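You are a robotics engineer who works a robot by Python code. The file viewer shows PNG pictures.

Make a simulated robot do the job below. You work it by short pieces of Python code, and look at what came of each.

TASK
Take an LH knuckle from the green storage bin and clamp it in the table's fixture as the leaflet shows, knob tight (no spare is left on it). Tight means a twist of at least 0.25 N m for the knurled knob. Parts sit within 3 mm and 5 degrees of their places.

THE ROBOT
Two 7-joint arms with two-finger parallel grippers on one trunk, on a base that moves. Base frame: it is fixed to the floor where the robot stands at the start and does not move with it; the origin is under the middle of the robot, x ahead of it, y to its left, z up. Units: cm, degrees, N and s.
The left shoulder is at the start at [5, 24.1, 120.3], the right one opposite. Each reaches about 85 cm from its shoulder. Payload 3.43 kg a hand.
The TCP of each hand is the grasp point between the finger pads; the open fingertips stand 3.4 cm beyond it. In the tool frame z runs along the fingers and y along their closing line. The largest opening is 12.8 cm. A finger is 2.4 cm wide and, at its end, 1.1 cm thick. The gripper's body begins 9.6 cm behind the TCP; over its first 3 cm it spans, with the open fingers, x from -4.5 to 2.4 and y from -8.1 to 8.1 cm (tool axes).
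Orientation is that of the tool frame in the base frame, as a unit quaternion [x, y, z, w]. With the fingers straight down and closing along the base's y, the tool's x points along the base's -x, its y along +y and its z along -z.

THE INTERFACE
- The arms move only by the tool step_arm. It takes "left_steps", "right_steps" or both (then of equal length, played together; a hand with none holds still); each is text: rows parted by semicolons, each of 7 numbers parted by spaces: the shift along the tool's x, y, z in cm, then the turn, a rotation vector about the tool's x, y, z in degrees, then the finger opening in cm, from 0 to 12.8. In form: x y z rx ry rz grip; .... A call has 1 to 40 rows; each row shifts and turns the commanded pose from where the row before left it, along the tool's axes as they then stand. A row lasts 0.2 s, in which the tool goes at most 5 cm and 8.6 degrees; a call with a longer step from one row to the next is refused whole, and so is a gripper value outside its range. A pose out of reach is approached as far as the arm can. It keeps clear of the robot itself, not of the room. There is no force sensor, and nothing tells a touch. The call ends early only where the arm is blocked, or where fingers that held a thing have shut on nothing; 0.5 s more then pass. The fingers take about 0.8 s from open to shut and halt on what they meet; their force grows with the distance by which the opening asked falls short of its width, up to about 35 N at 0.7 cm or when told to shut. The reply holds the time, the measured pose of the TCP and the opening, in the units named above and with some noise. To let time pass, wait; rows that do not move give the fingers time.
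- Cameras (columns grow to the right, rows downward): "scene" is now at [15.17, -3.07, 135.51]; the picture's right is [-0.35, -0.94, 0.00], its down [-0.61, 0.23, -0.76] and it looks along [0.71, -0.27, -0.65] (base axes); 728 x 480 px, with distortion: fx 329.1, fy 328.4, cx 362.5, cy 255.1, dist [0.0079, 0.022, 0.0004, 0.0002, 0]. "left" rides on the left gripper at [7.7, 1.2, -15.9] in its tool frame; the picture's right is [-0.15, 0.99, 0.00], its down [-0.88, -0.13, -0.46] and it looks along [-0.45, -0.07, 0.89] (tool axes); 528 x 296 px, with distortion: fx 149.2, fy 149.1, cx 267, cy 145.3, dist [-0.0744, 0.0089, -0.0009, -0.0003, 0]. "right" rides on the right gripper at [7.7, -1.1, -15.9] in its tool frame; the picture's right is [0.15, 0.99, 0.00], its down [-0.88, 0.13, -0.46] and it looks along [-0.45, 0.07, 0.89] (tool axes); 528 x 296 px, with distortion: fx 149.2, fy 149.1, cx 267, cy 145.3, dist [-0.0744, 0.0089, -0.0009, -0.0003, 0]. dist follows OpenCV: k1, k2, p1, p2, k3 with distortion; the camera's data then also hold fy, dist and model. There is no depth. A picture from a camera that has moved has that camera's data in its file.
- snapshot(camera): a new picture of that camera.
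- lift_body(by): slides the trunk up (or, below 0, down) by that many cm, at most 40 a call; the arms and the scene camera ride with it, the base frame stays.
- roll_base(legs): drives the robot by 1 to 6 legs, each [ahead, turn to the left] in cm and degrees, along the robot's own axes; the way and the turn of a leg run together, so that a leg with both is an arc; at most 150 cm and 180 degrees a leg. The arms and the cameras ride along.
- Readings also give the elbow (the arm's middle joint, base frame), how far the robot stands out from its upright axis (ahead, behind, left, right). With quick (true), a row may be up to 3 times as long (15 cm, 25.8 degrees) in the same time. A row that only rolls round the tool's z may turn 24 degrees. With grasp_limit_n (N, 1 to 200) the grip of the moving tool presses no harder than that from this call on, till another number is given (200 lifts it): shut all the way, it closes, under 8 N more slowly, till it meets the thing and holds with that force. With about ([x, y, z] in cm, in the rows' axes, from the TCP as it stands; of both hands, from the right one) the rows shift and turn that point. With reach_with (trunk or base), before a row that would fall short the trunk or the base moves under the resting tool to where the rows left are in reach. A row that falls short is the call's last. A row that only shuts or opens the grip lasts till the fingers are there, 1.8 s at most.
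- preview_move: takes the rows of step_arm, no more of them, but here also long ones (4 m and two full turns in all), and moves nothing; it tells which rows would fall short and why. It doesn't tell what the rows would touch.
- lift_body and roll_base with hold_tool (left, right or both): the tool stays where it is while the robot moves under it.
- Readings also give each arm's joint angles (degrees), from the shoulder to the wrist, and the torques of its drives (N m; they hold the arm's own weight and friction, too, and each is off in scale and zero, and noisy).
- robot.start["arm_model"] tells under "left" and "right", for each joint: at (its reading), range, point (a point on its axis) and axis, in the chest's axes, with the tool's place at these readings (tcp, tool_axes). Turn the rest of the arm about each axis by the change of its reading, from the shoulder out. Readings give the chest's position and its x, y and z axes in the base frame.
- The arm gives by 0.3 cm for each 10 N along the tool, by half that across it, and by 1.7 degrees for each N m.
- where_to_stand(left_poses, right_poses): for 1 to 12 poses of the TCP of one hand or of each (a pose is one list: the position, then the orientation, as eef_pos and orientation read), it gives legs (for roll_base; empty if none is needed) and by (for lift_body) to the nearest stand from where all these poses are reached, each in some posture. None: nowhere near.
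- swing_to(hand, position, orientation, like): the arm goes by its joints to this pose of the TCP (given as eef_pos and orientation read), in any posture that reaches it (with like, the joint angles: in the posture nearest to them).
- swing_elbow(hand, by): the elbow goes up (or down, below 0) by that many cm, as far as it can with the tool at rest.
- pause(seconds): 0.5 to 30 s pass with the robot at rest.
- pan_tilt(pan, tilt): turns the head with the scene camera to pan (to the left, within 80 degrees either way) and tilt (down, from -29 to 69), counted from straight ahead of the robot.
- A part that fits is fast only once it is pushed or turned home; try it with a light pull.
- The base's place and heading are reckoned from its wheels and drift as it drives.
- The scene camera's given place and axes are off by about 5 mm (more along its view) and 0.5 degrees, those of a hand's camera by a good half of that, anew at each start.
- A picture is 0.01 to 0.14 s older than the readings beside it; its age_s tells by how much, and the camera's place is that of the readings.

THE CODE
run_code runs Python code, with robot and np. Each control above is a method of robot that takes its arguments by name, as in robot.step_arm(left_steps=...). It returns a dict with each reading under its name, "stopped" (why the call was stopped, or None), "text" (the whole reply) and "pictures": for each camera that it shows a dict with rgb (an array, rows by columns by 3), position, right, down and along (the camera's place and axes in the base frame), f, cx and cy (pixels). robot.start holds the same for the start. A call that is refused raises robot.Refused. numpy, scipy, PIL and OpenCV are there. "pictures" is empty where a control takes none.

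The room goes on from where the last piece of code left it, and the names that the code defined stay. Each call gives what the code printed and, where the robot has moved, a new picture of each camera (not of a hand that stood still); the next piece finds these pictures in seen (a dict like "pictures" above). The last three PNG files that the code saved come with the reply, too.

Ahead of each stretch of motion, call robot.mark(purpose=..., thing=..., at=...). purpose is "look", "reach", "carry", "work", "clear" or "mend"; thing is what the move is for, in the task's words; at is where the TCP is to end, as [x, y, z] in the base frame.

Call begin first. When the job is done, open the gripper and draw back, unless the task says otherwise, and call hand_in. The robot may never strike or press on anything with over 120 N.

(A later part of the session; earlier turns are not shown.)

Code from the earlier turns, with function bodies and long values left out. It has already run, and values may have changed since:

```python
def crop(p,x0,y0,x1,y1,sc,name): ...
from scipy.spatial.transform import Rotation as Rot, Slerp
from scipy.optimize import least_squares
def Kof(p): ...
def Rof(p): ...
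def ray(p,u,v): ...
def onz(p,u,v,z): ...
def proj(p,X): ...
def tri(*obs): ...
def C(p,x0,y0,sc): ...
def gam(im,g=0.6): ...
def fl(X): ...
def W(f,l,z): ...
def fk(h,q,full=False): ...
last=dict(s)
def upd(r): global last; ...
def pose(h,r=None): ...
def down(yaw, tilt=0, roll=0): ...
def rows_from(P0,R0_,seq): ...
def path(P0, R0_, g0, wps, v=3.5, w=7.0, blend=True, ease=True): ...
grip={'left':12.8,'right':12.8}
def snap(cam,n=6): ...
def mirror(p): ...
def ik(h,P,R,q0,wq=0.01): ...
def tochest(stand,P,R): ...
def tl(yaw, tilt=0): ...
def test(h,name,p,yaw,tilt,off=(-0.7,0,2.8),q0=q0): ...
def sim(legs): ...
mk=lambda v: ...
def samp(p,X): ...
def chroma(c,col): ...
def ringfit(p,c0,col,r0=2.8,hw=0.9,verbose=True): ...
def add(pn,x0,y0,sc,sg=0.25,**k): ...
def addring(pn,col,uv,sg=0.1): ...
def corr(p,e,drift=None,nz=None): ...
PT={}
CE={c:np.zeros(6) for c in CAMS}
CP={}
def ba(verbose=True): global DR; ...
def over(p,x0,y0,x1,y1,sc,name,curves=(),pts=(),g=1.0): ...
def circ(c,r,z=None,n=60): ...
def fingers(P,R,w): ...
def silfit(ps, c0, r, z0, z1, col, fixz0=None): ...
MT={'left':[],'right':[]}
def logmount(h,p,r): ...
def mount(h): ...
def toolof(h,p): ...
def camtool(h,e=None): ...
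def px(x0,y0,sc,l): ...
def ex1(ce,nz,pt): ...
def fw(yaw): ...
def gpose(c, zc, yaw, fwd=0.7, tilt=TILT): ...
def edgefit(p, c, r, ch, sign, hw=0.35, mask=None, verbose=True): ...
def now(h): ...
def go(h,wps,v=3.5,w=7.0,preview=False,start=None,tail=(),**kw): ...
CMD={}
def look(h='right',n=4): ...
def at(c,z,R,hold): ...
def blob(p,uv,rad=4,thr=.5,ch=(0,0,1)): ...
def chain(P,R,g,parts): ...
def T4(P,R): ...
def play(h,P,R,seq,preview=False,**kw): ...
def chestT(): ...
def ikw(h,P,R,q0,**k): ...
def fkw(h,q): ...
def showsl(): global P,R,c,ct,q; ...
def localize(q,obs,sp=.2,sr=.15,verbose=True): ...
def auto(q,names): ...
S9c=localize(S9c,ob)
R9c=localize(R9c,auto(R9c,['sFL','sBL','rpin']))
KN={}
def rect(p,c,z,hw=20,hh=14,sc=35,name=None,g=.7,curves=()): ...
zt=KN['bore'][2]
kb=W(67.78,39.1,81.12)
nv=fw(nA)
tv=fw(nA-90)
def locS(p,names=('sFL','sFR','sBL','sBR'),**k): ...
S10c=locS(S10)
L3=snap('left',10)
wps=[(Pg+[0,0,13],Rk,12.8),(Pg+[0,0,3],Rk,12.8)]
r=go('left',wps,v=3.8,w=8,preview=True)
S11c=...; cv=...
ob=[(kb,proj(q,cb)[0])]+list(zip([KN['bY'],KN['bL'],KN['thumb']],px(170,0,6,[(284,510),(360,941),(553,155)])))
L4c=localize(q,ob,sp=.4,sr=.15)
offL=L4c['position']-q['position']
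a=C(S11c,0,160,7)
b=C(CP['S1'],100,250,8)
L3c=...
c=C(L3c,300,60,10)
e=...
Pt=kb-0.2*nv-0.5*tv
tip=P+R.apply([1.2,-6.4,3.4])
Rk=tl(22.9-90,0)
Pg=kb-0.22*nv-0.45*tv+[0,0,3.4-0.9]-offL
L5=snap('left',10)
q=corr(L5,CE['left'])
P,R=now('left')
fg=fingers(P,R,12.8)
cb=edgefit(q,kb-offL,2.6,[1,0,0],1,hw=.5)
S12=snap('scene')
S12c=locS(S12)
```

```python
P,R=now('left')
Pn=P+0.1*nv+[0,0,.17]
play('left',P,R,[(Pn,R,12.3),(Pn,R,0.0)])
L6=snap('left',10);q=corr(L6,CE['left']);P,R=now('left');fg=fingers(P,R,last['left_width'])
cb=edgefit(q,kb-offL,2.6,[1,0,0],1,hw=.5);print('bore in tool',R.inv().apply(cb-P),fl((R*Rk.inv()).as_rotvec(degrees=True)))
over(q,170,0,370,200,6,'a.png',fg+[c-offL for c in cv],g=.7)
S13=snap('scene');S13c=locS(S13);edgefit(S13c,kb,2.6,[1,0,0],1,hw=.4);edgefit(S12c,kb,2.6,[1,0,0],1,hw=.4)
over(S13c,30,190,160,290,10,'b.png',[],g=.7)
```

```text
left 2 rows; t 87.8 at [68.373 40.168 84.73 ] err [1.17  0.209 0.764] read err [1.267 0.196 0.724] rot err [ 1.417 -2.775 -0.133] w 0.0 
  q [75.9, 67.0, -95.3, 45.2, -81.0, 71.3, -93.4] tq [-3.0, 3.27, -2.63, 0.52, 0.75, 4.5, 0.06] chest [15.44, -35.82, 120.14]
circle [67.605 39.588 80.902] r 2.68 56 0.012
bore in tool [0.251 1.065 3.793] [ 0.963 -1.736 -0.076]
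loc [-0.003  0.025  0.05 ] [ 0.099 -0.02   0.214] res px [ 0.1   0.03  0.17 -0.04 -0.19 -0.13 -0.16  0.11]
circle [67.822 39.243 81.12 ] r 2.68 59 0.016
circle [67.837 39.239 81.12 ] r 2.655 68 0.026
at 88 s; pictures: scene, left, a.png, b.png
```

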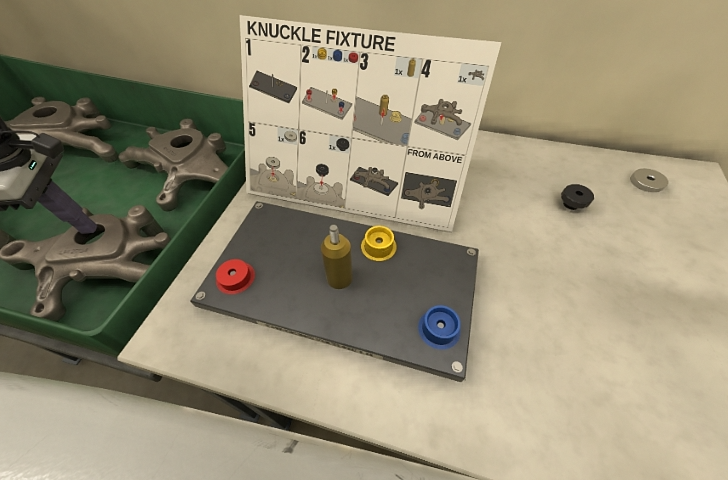

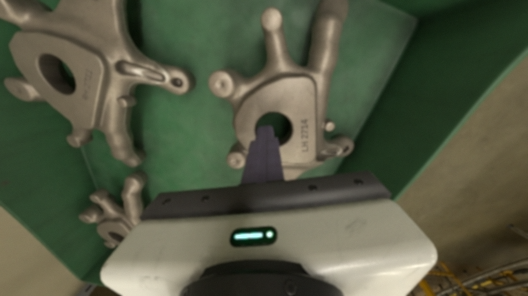

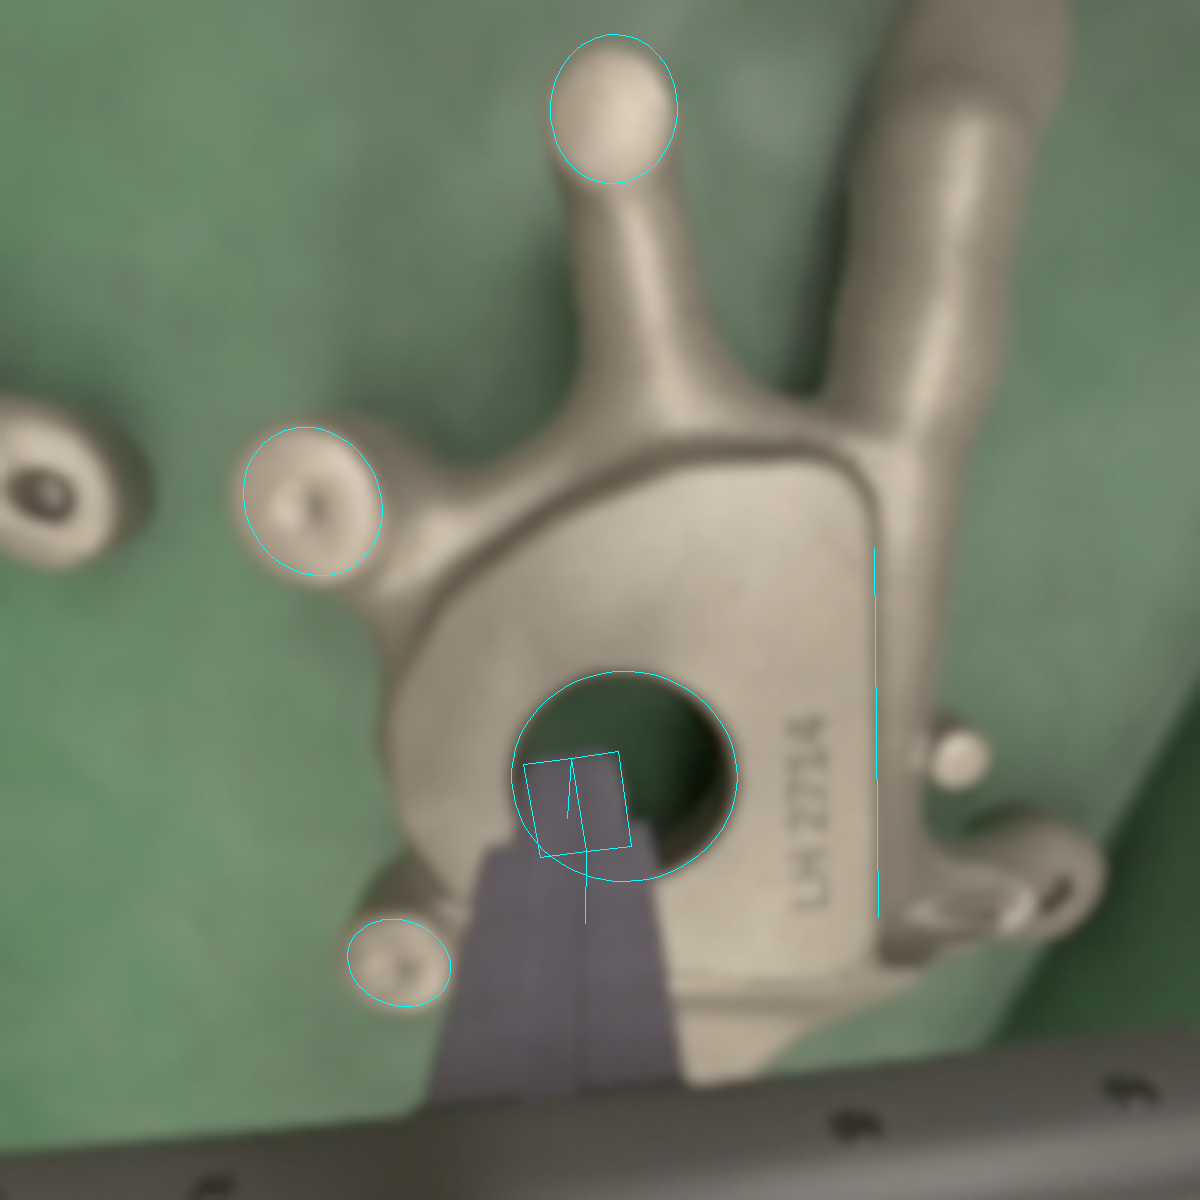

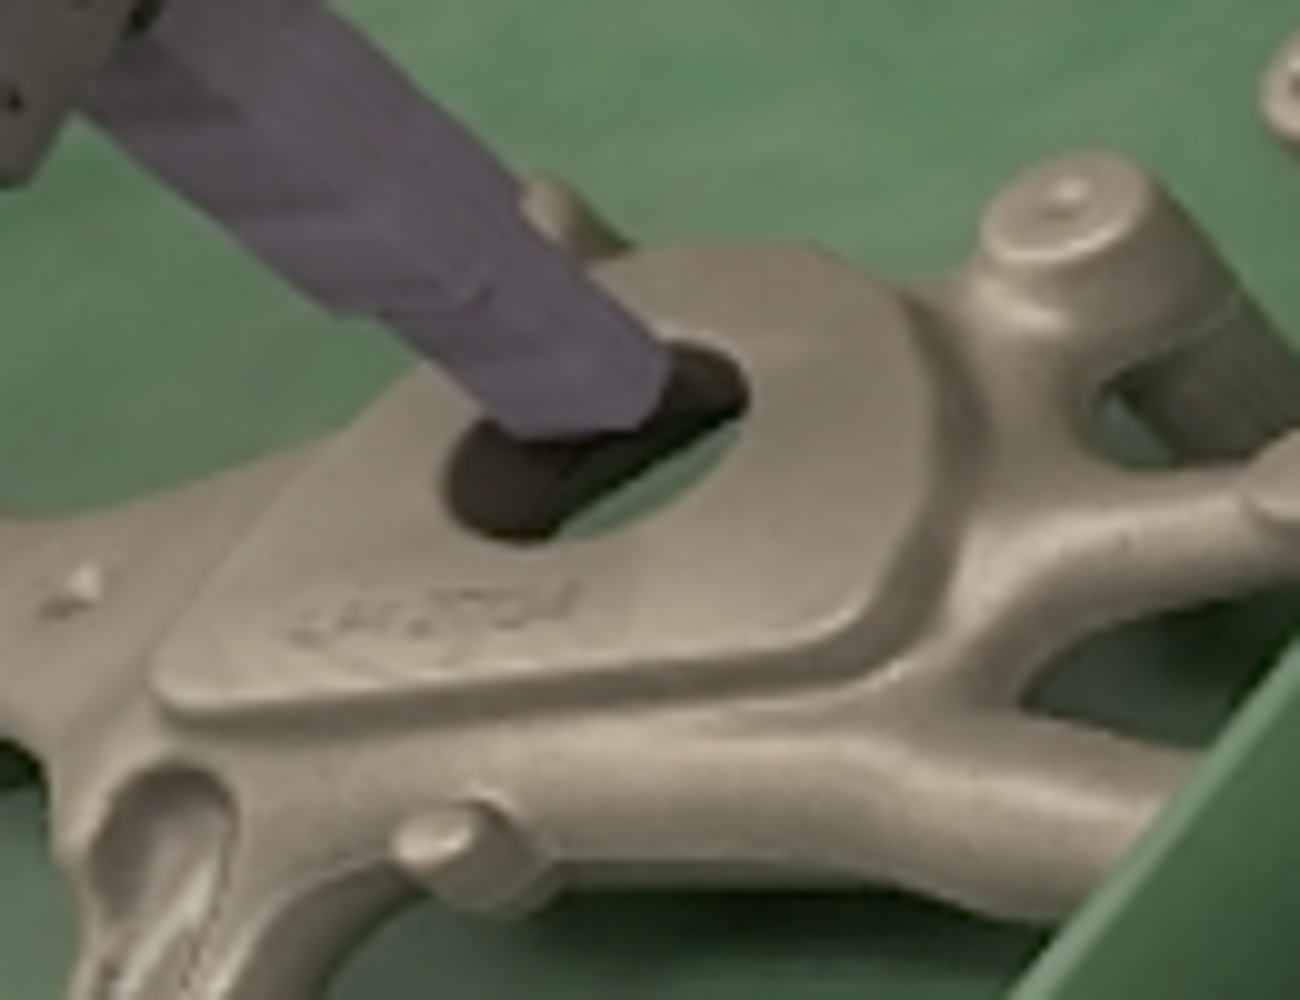

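```python
cmdL=(Pg+0.1*nv+[0,0,.17],Rk)
rect(L4c,(66,28),77.6,hw=10,hh=8,sc=55,name='a.png')
rect(R9c,(66,28),77.6,hw=10,hh=8,sc=55,name='b.png')
X,e=tri((CP['S1'],273.5,340),(S9c,208,268.5),(S10c,92,333));print('bin corner',fl(X),e)
eye=KN['eye'];arm=W(63.7,26.3,77.6)
dR=Rot.from_euler('z',-3.1,degrees=True)
seat=np.array([*PT['stud'][:2],96.85])
def kpose(P,R,bore,rot=dR): return bore+rot.apply(P-kb),rot*R
def grips(tL):
    PL,RL=gpose(eye,74.2,-88,fwd=.7 if tL else 0,tilt=tL);PR,RR=gpose(arm,76.0,94,fwd=0,tilt=0);return (PL,RL),(PR,RR)
I=Rot.identity()
keys=[(kb,I),(kb+[0,0,18],I),(W(67.8,8,109),dR),(seat+[0,0,12.2],dR),(seat,dR)]
for tL in (0,22.7):
  gl,gr=grips(tL)
  lp=[kpose(*gl,b_,r_) for b_,r_ in keys];rp=[kpose(*gr,b_,r_) for b_,r_ in keys]
  print(tL,robot.where_to_stand(left_poses=[[*P_,*R_.as_quat()] for P_,R_ in lp],right_poses=[[*P_,*R_.as_quat()] for P_,R_ in rp])['text'])
  for st in [(25,0,15),(25,6,12),(25,12,5)]:
    print(st)
    for h,ps,q0 in(('left',lp,[95,50,-85,80,-75,85,-70]),('right',rp,[80,20,-70,90,-95,90,0])):
        if h=='right' and tL: continue
        print('  ',h,[(lambda a:(a[0][[1,3,5,6]].round(0).astype(int).tolist(),round(float(a[1]),1)))(ik(h,*tochest((*st,120.1),*p_),np.array(q0,float))) for p_ in ps])
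```

```text
bin corner [49.322 17.823 87.136] [0.09, 0.09, 0.08]
0 legs: None
by: None
(25, 0, 15)
   left [([54, 67, 65, -89], 0.0), ([62, 79, 88, -86], 0.0), ([36, 104, 95, -38], 0.0), ([1, 89, 90, -18], 0.0), ([1, 91, 83, -16], 0.0)]
   right [([-22, 43, 80, -12], 0.0), ([-18, 56, 96, -6], 0.0), ([38, 120, 110, 8], 0.0), ([85, 130, 109, -29], 0.0), ([90, 134, 88, -31], 0.0)]
(25, 6, 12)
   left [([59, 82, 64, -76], 0.0), ([67, 93, 88, -74], 0.0), ([31, 106, 93, -28], 0.0), ([-6, 83, 89, -14], 0.0), ([-7, 85, 83, -12], 0.0)]
   right [([-11, 62, 82, -7], 0.0), ([-9, 72, 98, -2], 0.0), ([46, 123, 110, 0], 0.0), ([90, 125, 109, -42], 0.0), ([94, 129, 87, -44], 0.0)]
(25, 12, 5)
   left [([68, 96, 62, -61], 0.0), ([76, 107, 88, -62], 0.0), ([31, 109, 92, -17], 0.0), ([-9, 78, 89, -9], 0.0), ([-9, 80, 83, -6], 0.0)]
   right [([-8, 70, 82, -9], 0.0), ([-7, 80, 98, -4], 0.0), ([48, 121, 111, -12], 0.0), ([85, 115, 110, -54], 0.0), ([89, 119, 88, -56], 0.0)]
22.7 legs: [[0.0, -80.5], [-45.62, 0.0], [0.0, 80.5]]
by: -10.0
(25, 0, 15)
   left [([46, 33, 80, -122], 0.0), ([58, 55, 94, -106], 0.0), ([48, 101, 85, -52], 0.0), ([17, 100, 74, -24], 0.0), ([18, 101, 68, -25], 0.0)]
(25, 6, 12)
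   left [([58, 60, 70, -107], 0.0), ([68, 75, 89, -93], 0.0), ([46, 107, 81, -41], 0.0), ([11, 97, 73, -17], 0.0), ([11, 98, 67, -17], 0.0)]
(25, 12, 5)
   left [([71, 80, 59, -96], 0.0), ([81, 93, 83, -82], 0.0), ([47, 114, 77, -29], 0.0), ([9, 96, 71, -8], 0.0), ([9, 97, 67, -8], 0.0)]
at 88 s; pictures: scene, a.png, b.png
```

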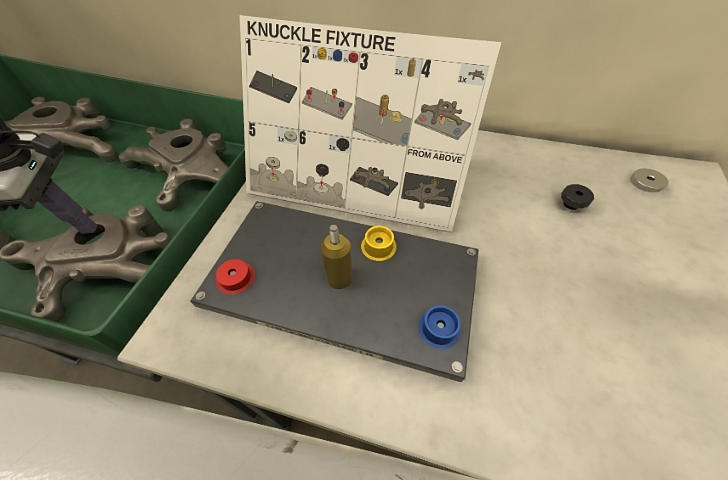

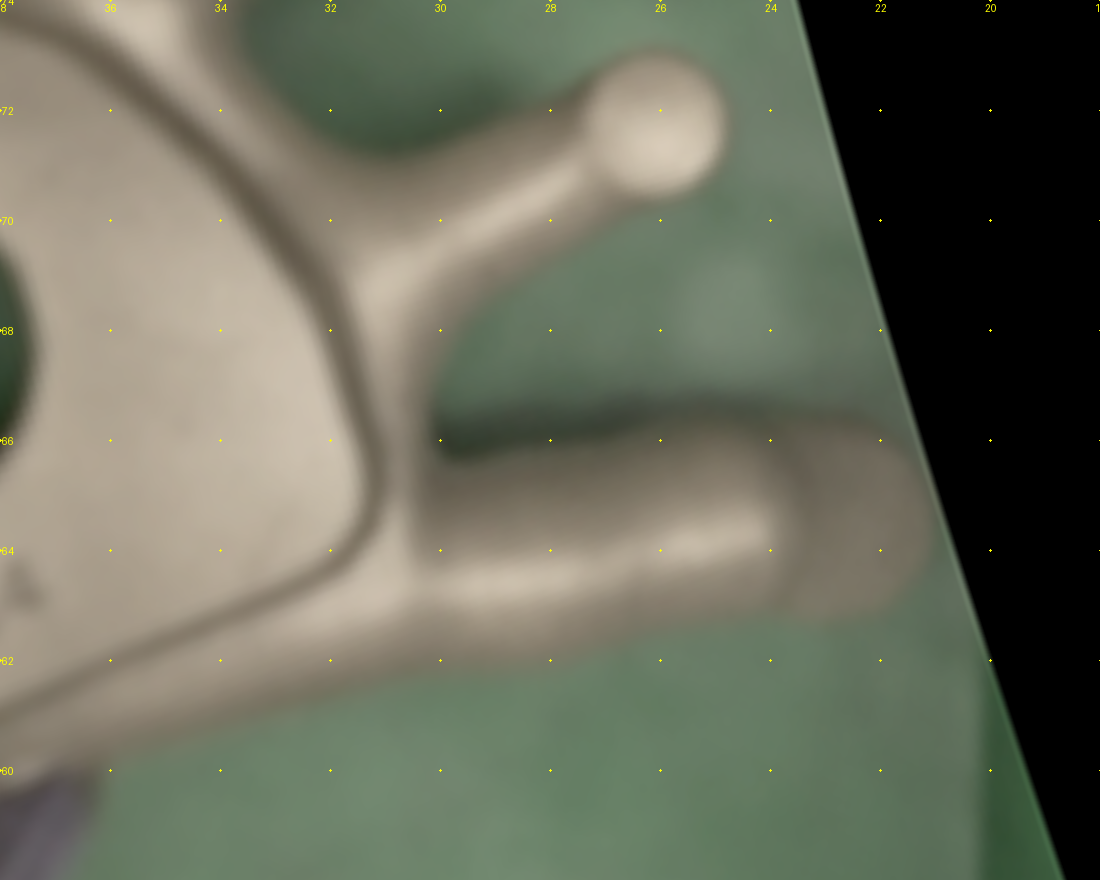

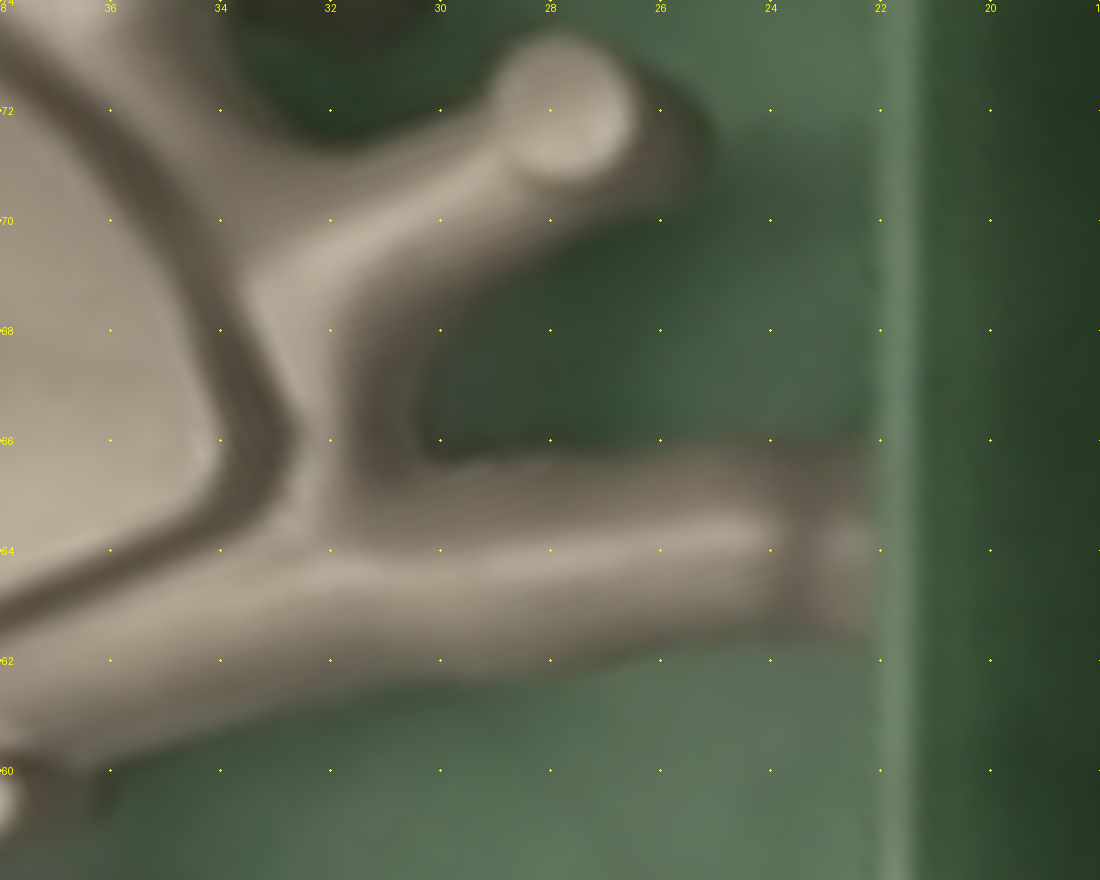

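```python
arm=W(63.9,26.8,76.9)
gl=gpose(eye,74.2,-88,fwd=.7,tilt=22.7);gr=gpose(arm,75.3,98,fwd=0,tilt=0)
C2=(24,16.5,4,120.1)
def fromstand(st,P,R):
    p,r_=tochest(st,P,R);c,Rc=chestT();return c+Rc.apply(p),Rc*r_
tL_=fromstand(C2,np.array([*gl[0][:2],108]),gl[1]);tR_=fromstand(C2,np.array([*gr[0][:2],108]),gr[1]);print(fl(tL_[0]),fl(tR_[0]))
def resample(P,R,g,seq,n):
    Ps=np.array([P]+[x[0] for x in seq]);sl=Slerp(np.arange(len(Ps)),Rot.concatenate([R]+[x[1] for x in seq]));gs=[g]+[x[2] for x in seq];T=np.arange(len(Ps))
    return [(np.array([np.interp(t,T,Ps[:,k]) for k in range(3)]),sl(t),float(np.interp(t,T,gs))) for t in np.linspace(0,T[-1],n+1)[1:]]
def play2(st,seqs,preview=False,**kw):
    n=max(len(x) for x in seqs.values());seqs={h:(x if len(x)==n else resample(*st[h],grip[h],x,n)) for h,x in seqs.items()}
    a={h+'_steps':rows_from(*st[h],seqs[h]) for h in seqs}
    if preview:
        r=robot.preview_move(**a);print(n,r['text']);return r
    r=upd(robot.step_arm(**a,**kw))
    if r['text'][:2]!='t:': print(r['text'][:400])
    for h,seq in seqs.items():
        grip[h]=seq[-1][2];CMD[h]=seq[-1][:2];P,R=now(h)
        print(h,n,'rows; t',r['t'],'at',fl(P),'err',fl(P-seq[-1][0]),'rot err',fl((R*seq[-1][1].inv()).as_rotvec(degrees=True)),'w',r[h+'_width'],'\n  q',r[h+'_joint angles'],'tq',r[h+'_joint torques'])
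    print('chest',r['chest position']);return r
st={'left':cmdL,'right':now('right')}
up=cmdL[0]+[0,0,5]
seqs={'left':path(*cmdL,0,[(up,Rk,0),(up+[0,0,6],Rk,4),(tL_[0],tL_[1],7.5)],3.5),'right':path(*st['right'],8.5,[(tR_[0],tR_[1],6.2)],3.8)}
r=play2(st,seqs,True)
x0=fl(last['chest position']);h0=np.degrees(np.arctan2(last['chest axes'][0][1],last['chest axes'][0][0]))+21.3
def sim(legs,pr=False):
    x=x0[:2].copy();h=h0
    for d,t in legs:
        for i in range(100):
            h+=t/200;x=x+d/100*np.array([np.cos(np.radians(h)),np.sin(np.radians(h))]);h+=t/200
        if pr: print(x,h)
    return np.r_[x,h]
mk=lambda v:[[-14,v[0]],[v[1],0],[6,v[2]]]
o=least_squares(lambda v:sim(mk(v))-C2[:3],[85,45,-85]);legs=np.round(mk(o.x),1).tolist();print(legs);sim(legs,True)
if 'every row' in r['text']:
    robot.mark(purpose='mend',thing='LH knuckle',at=tL_[0].round(1).tolist())
    play2(st,seqs)
```

```text
[ 66.248  11.407 108.118] [ 67.409 -17.86  108.079]
16 every row is in reach
[[-14.0, 84.6], [49.5, 0.0], [6.0, -84.0]]
[ 18.485 -36.9  ] 88.00863808818495
[20.205 12.57 ] 88.00863808818495
[24.009 16.51 ] 4.008638088184663
left 16 rows; t 91.6 at [ 66.176  11.639 108.368] err [-0.071  0.232  0.25 ] rot err [-0.049  0.358 -0.152] w 7.33 
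  q [102.9, 76.9, -87.2, 96.2, -63.5, 97.3, -67.9] tq [7.87, -1.6, 6.22, -1.02, 0.54, -0.13, -0.09]
right 16 rows; t 91.6 at [ 66.973 -17.777 108.162] err [-0.436  0.084  0.083] rot err [-0.24   0.065  0.129] w 6.16 
  q [100.2, -1.1, -80.5, 82.0, -81.0, 100.6, -9.4] tq [13.79, 1.5, 6.45, -1.12, 0.06, 0.06, 0.0]
chest [15.5, -35.74, 120.14]
at 92 s; pictures: scene, right, left
```

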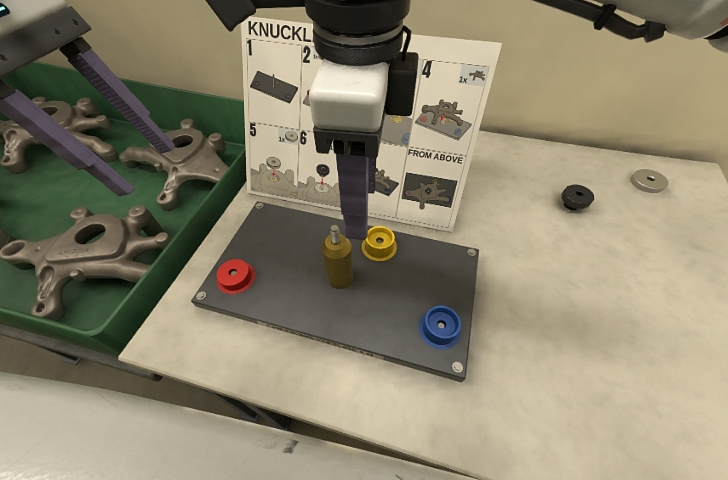

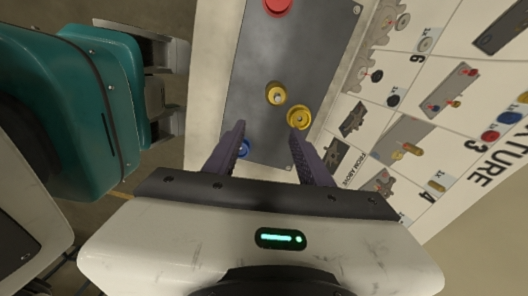

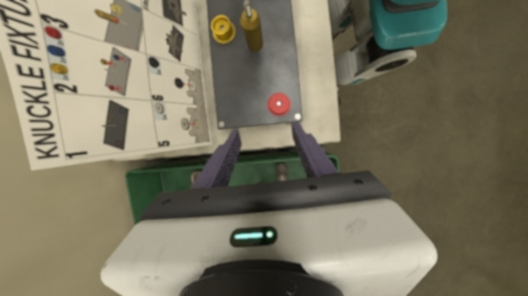

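```python
L7=snap('left');R12=snap('right')
robot.mark(purpose='reach',thing='LH knuckle',at=gl[0].round(1).tolist())
r=upd(robot.roll_base(legs=legs));print(r['text'])
print(fl(last['chest position']),np.degrees(np.arctan2(last['chest axes'][0][1],last['chest axes'][0][0]))+21.3)
S14=snap('scene');q=corr(S14,CE['scene'])
def fixcurves(): return [circ(PT['stud'],2.1,86.9),circ(PT['stud'],1.5,96.64),circ(PT['rring'],3.1),circ(PT['bring'],3.1),circ(PT['yring'],3.1)]+[circ(PT[n],.75) for n in('sFL','sFR','sBL','sBR')]
over(q,0,0,728,480,2,'a.png',fixcurves()+[circ(kb,2.65)],g=.8)
```

```text
t: 101.9
left_eef_pos: [73.86, 33.6, 108.52]
left_orientation: [-0.584, 0.787, -0.116, -0.16]
left_width: 7.33
left_joint angles: [102.7, 76.8, -87.0, 96.1, -63.5, 97.3, -67.9]
left_joint torques: [7.93, -1.69, 6.31, -0.68, 0.57, -0.17, -0.12]
left_elbow: [51.97, 57.03, 122.34]
right_eef_pos: [65.48, 5.37, 108.07]
right_orientation: [0.769, 0.64, -0.002, 0.0]
right_width: 6.16
right_joint angles: [100.2, -0.9, -80.4, 82.1, -81.0, 100.6, -9.4]
right_joint torques: [14.03, 1.4, 6.55, -0.96, -0.01, 0.01, 0.01]
right_elbow: [53.56, -21.42, 125.97]
trunk travel left (down, up): [-37.3, 2.8]
robot x, y, heading: [24.85, 8.33, -14.6]
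stands out: [48.1, 28.0, 59.5, 29.2]
chest position: [24.8, 8.33, 120.38]
chest axes: [[0.9676, -0.2524, 0.0], [0.2524, 0.9676, -0.0001], [0.0001, 0.0001, 1.0]]
head pan, tilt: [12.0, 55.0]
[ 20.08  16.77 120.38] 6.680090213436694
at 102 s; pictures: scene, right, left, a.png
```

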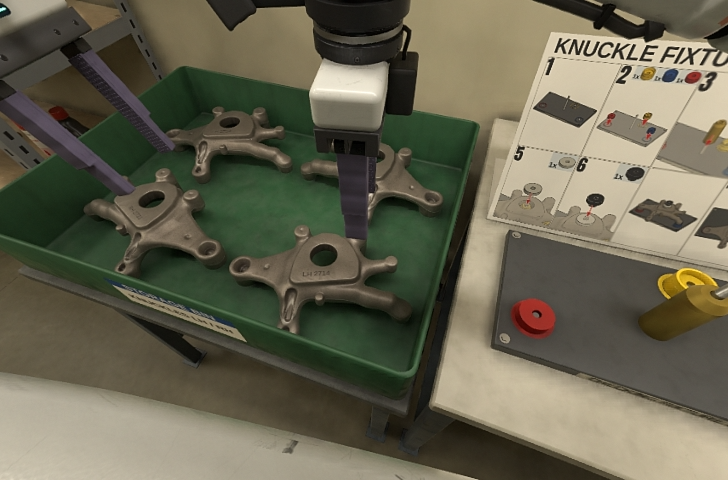

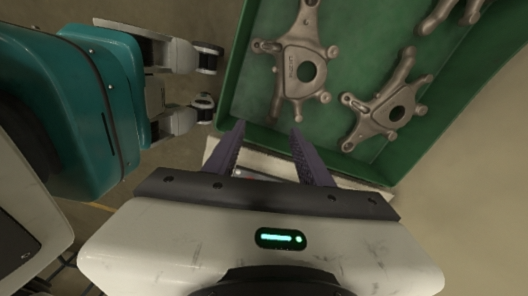

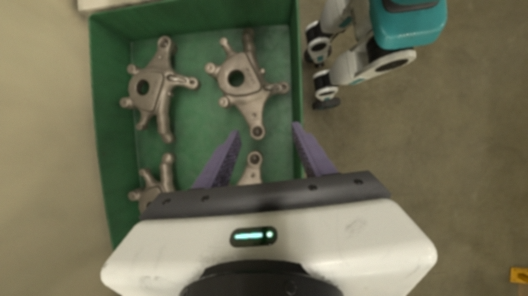

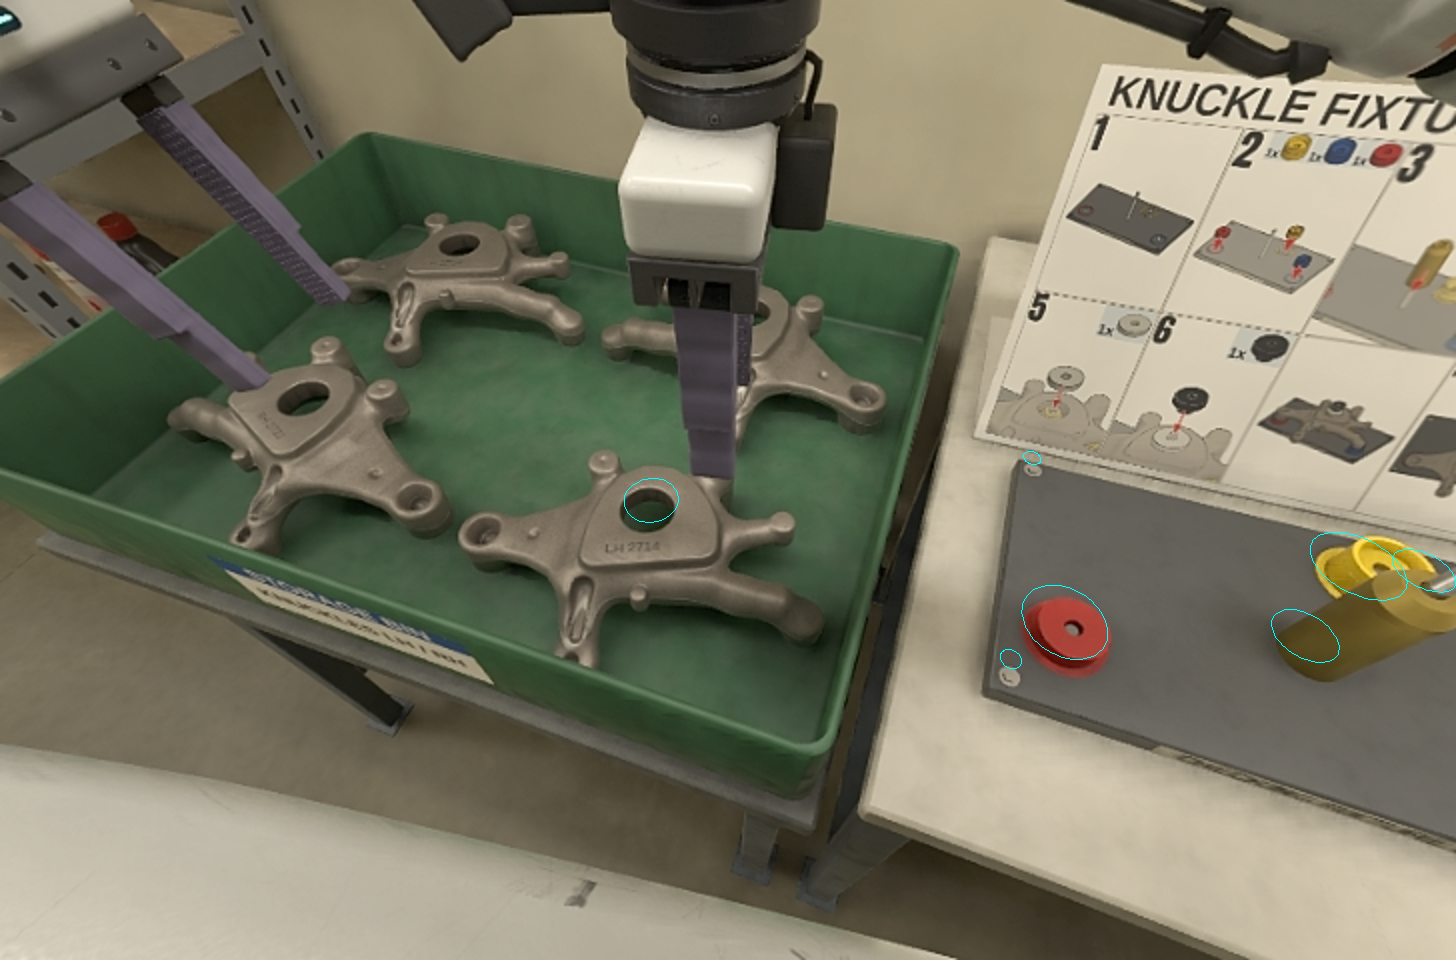

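```python
def register(q,obs):
    X=np.array([o[0] for o in obs]);U=np.array([o[1] for o in obs]);c=X.mean(0)
    T=lambda v,X:Rot.from_euler('z',v[2],degrees=True).apply(X-c)+c+[v[0],v[1],0]
    o=least_squares(lambda v:(proj(q,T(v,X))-U).ravel(),np.zeros(3));print('register',o.x,'res',o.fun.round(2))
    for D in(PT,KN):
        for k in D: D[k]=T(o.x,D[k])
    return o.x[2]
KN['arm']=arm
uv=px(0,0,2,[(1009,676),(1033,469),(648,508),(603,462),(784,523),(481,531)])
dth=register(q,list(zip([PT['sFL'],PT['sBL'],KN['bore'],KN['bL'],KN['thumb'],KN['eye']],uv)))
def ef(q,X,r,ch,sg,hw=.3): return (X,proj(q,edgefit(q,X,r,ch,sg,hw=hw,verbose=False))[0])
dth+=register(q,[ef(q,PT[n],.72,[1,1,1],-1) for n in('sFL','sBL')]+[ef(q,KN['bore'],2.65,[1,0,0],1,.4)])
kb,eye,arm=KN['bore'],KN['eye'],KN['arm'];seat=np.array([*PT['stud'][:2],96.85]);print(dth,fl(kb),fl(eye),fl(arm),fl(seat))
gl=gpose(eye,74.2,-88+dth,fwd=.7,tilt=22.7);gr=gpose(arm,75.3,98+dth,fwd=0,tilt=0)
keys=[(kb,I),(kb+[0,0,18],I),(W(67,8,109),dR),(seat+[0,0,12.2],dR),(seat,dR)]
lp=[kpose(*gl,b_,r_) for b_,r_ in keys];rp=[kpose(*gr,b_,r_) for b_,r_ in keys]
print(robot.where_to_stand(left_poses=[[*P_,*R_.as_quat()] for P_,R_ in lp],right_poses=[[*P_,*R_.as_quat()] for P_,R_ in rp])['text'])
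st={h:now(h) for h in('left','right')}
seqs={'left':path(*st['left'],7.5,[(*x,7.5) for x in lp],4.2,blend=False),'right':path(*st['right'],6.2,[(*x,6.2) for x in rp],4.2,blend=False)}
play2(st,seqs,True)
def kcurves(): return [circ(KN['bore'],2.65),circ(KN['bY'],1.5),circ(KN['bL'],1.4),circ(KN['thumb'],1.2),circ(KN['eye'],1.6),circ(KN['eye'],2.4)]
over(q,200,215,430,350,6.5,'a.png',kcurves()+fingers(*gl,7.5)+fingers(*gr,6.2)+[circ(eye,2.2,72.9)],g=.7)
R13=snap('right');over(corr(R13,CE['right']),230,0,380,140,8,'b.png',kcurves()+fingers(*gr,6.2),g=.7)
```

```text
register [-1.226  0.402 -0.197] res [ 0.46  0.1  -0.27  0.22 -0.5   1.03 -0.02 -0.42 -0.58 -0.7   0.8  -0.25]
register [-0.019 -0.008 -0.145] res [ 0.05  0.14 -0.01 -0.14 -0.06 -0.1 ]
-0.34241887439916446 [66.565 39.019 81.12 ] [61.343 55.306 77.329] [62.611 26.743 76.9  ] [ 66.274 -13.986  96.85 ]
legs: None
by: None
29 every row is in reach
at 102 s; pictures: scene, a.png, b.png
```

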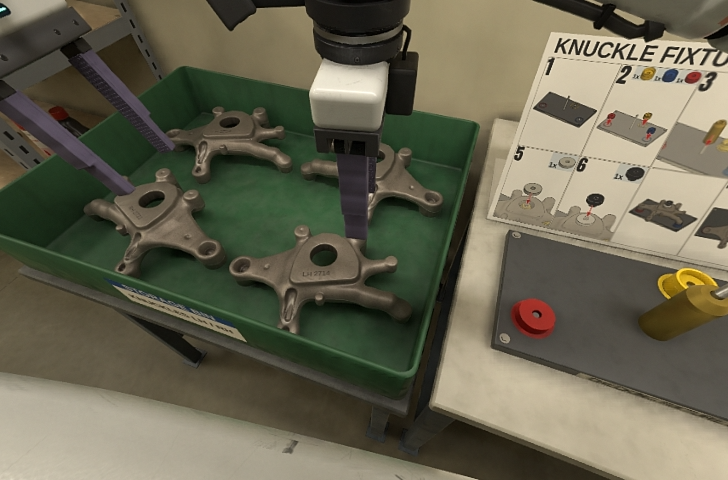

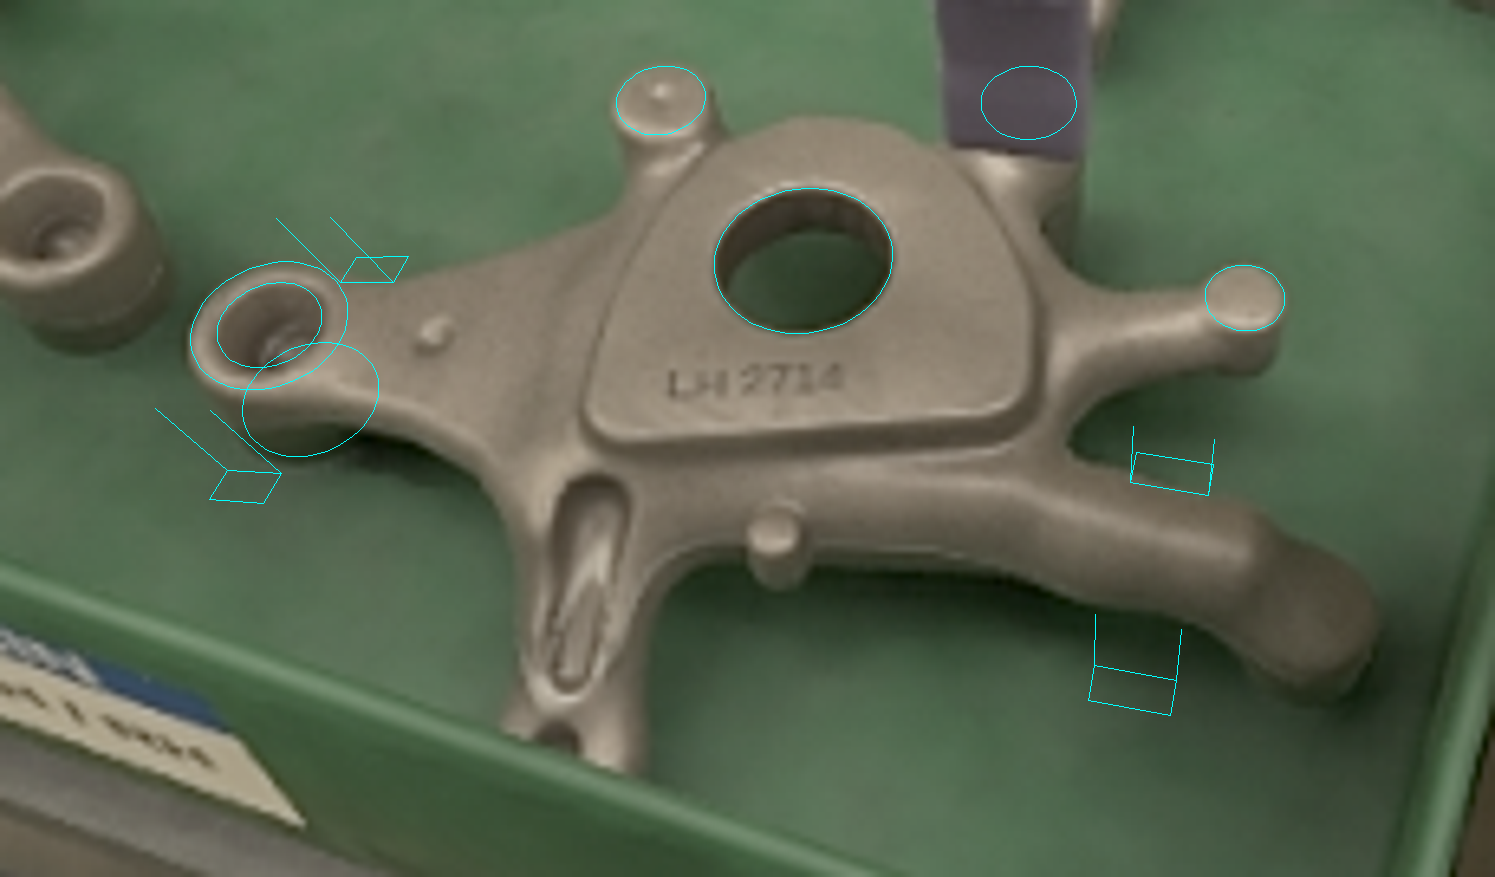

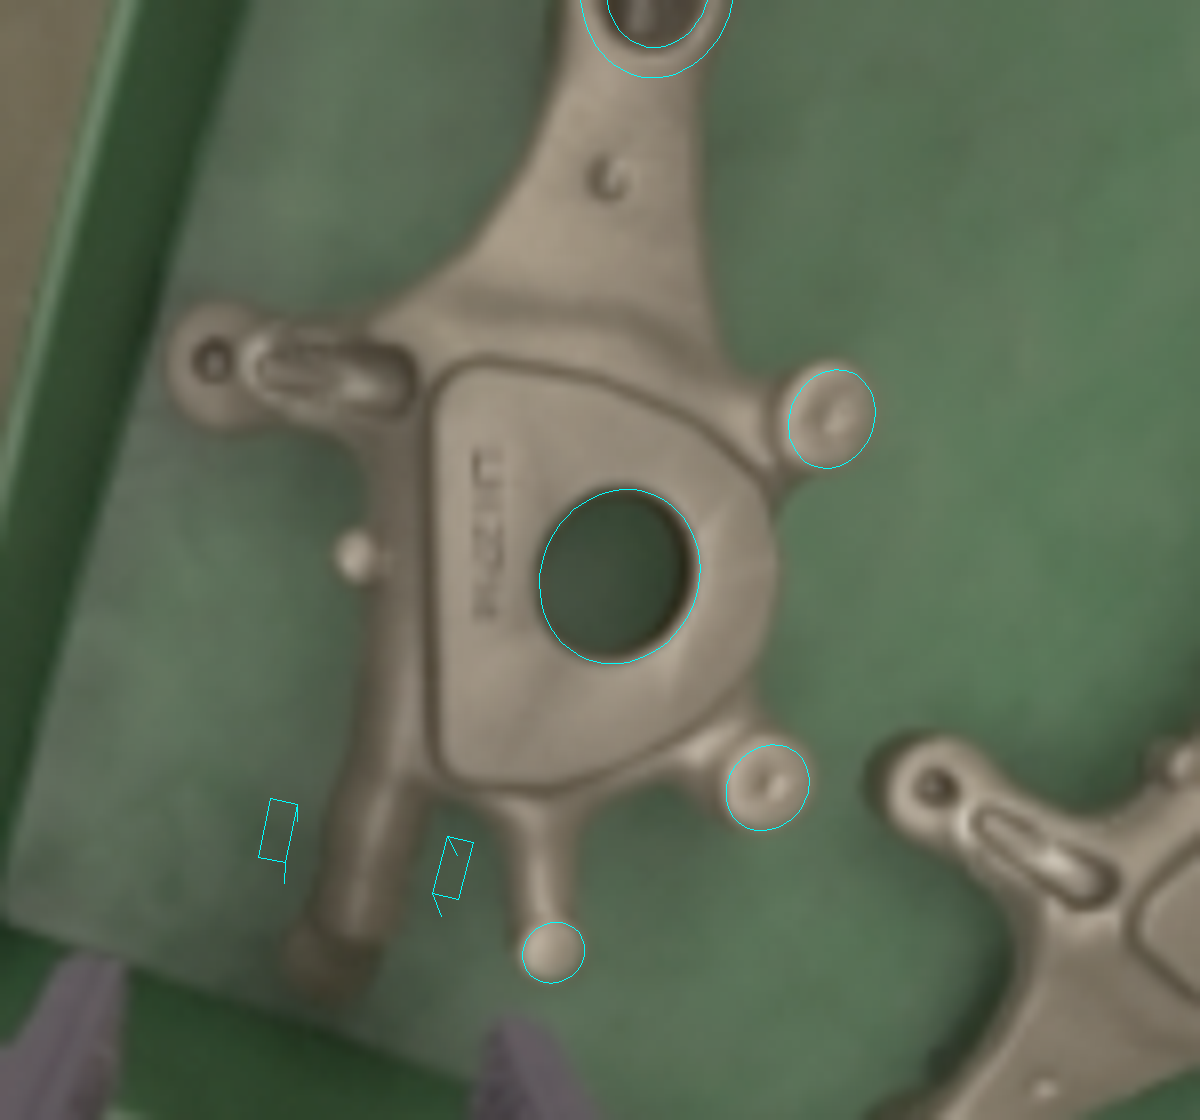

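```python
gl=gpose(eye,73.9,-84,fwd=1.15,tilt=22.7);gr=gpose(arm,75.2,97.5,fwd=0,tilt=0)
def go2(wl,wr,v=3.5,w=7,preview=False,**kw):
    st={h:now(h) for h in('left','right')}
    return play2(st,{'left':path(*st['left'],grip['left'],wl,v,w),'right':path(*st['right'],grip['right'],wr,v,w)},preview,**kw)
robot.mark(purpose='reach',thing='LH knuckle',at=gl[0].round(1).tolist())
go2([(gl[0]+[0,0,12],gl[1],7.5),(gl[0]+[0,0,5.5],gl[1],7.5)],[(gr[0]+[0,0,12],gr[1],6.2),(gr[0]+[0,0,5.5],gr[1],6.2)])
L8=snap('left',8);R14=snap('right');S15=snap('scene');ql=corr(L8,CE['left']);qr=corr(R14,CE['right'])
ce=edgefit(ql,eye,1.6,[1,0,0],1,hw=.5)
over(ql,170,0,370,190,6,'a.png',kcurves()+fingers(*gl,7.5),g=.7)
over(qr,190,0,390,190,6,'b.png',kcurves()+fingers(*gr,6.2)+[np.array([arm-3*fw(97.5),arm+3*fw(97.5)])],g=.7)
over(corr(S15,CE['scene']),170,190,440,350,5.5,'c.png',kcurves()+fingers(*now('left'),7.5)+fingers(*now('right'),6.2),g=.7)
```

```text
left 9 rows; t 104.1 at [61.221 56.578 83.016] err [-0.002  0.128  0.016] rot err [ 0.042 -0.065 -0.247] w 7.33 
  q [76.0, 65.7, -99.0, 84.9, -69.9, 61.9, -80.9] tq [10.99, 3.07, 5.89, -0.01, 0.39, -0.17, -0.04]
right 9 rows; t 104.1 at [62.675 26.907 84.067] err [ 0.063  0.164 -0.033] rot err [ 0.073 -0.125  0.213] w 6.16 
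  q [78.2, 2.0, -98.2, 77.8, -99.9, 79.2, -13.4] tq [14.02, -1.27, 6.45, 0.57, -0.04, -0.14, -0.02]
chest [24.79, 8.32, 120.37]
circle [61.049 55.683 77.329] r 1.714 72 0.019
at 104 s; pictures: scene, right, left, a.png, b.png, c.png
```

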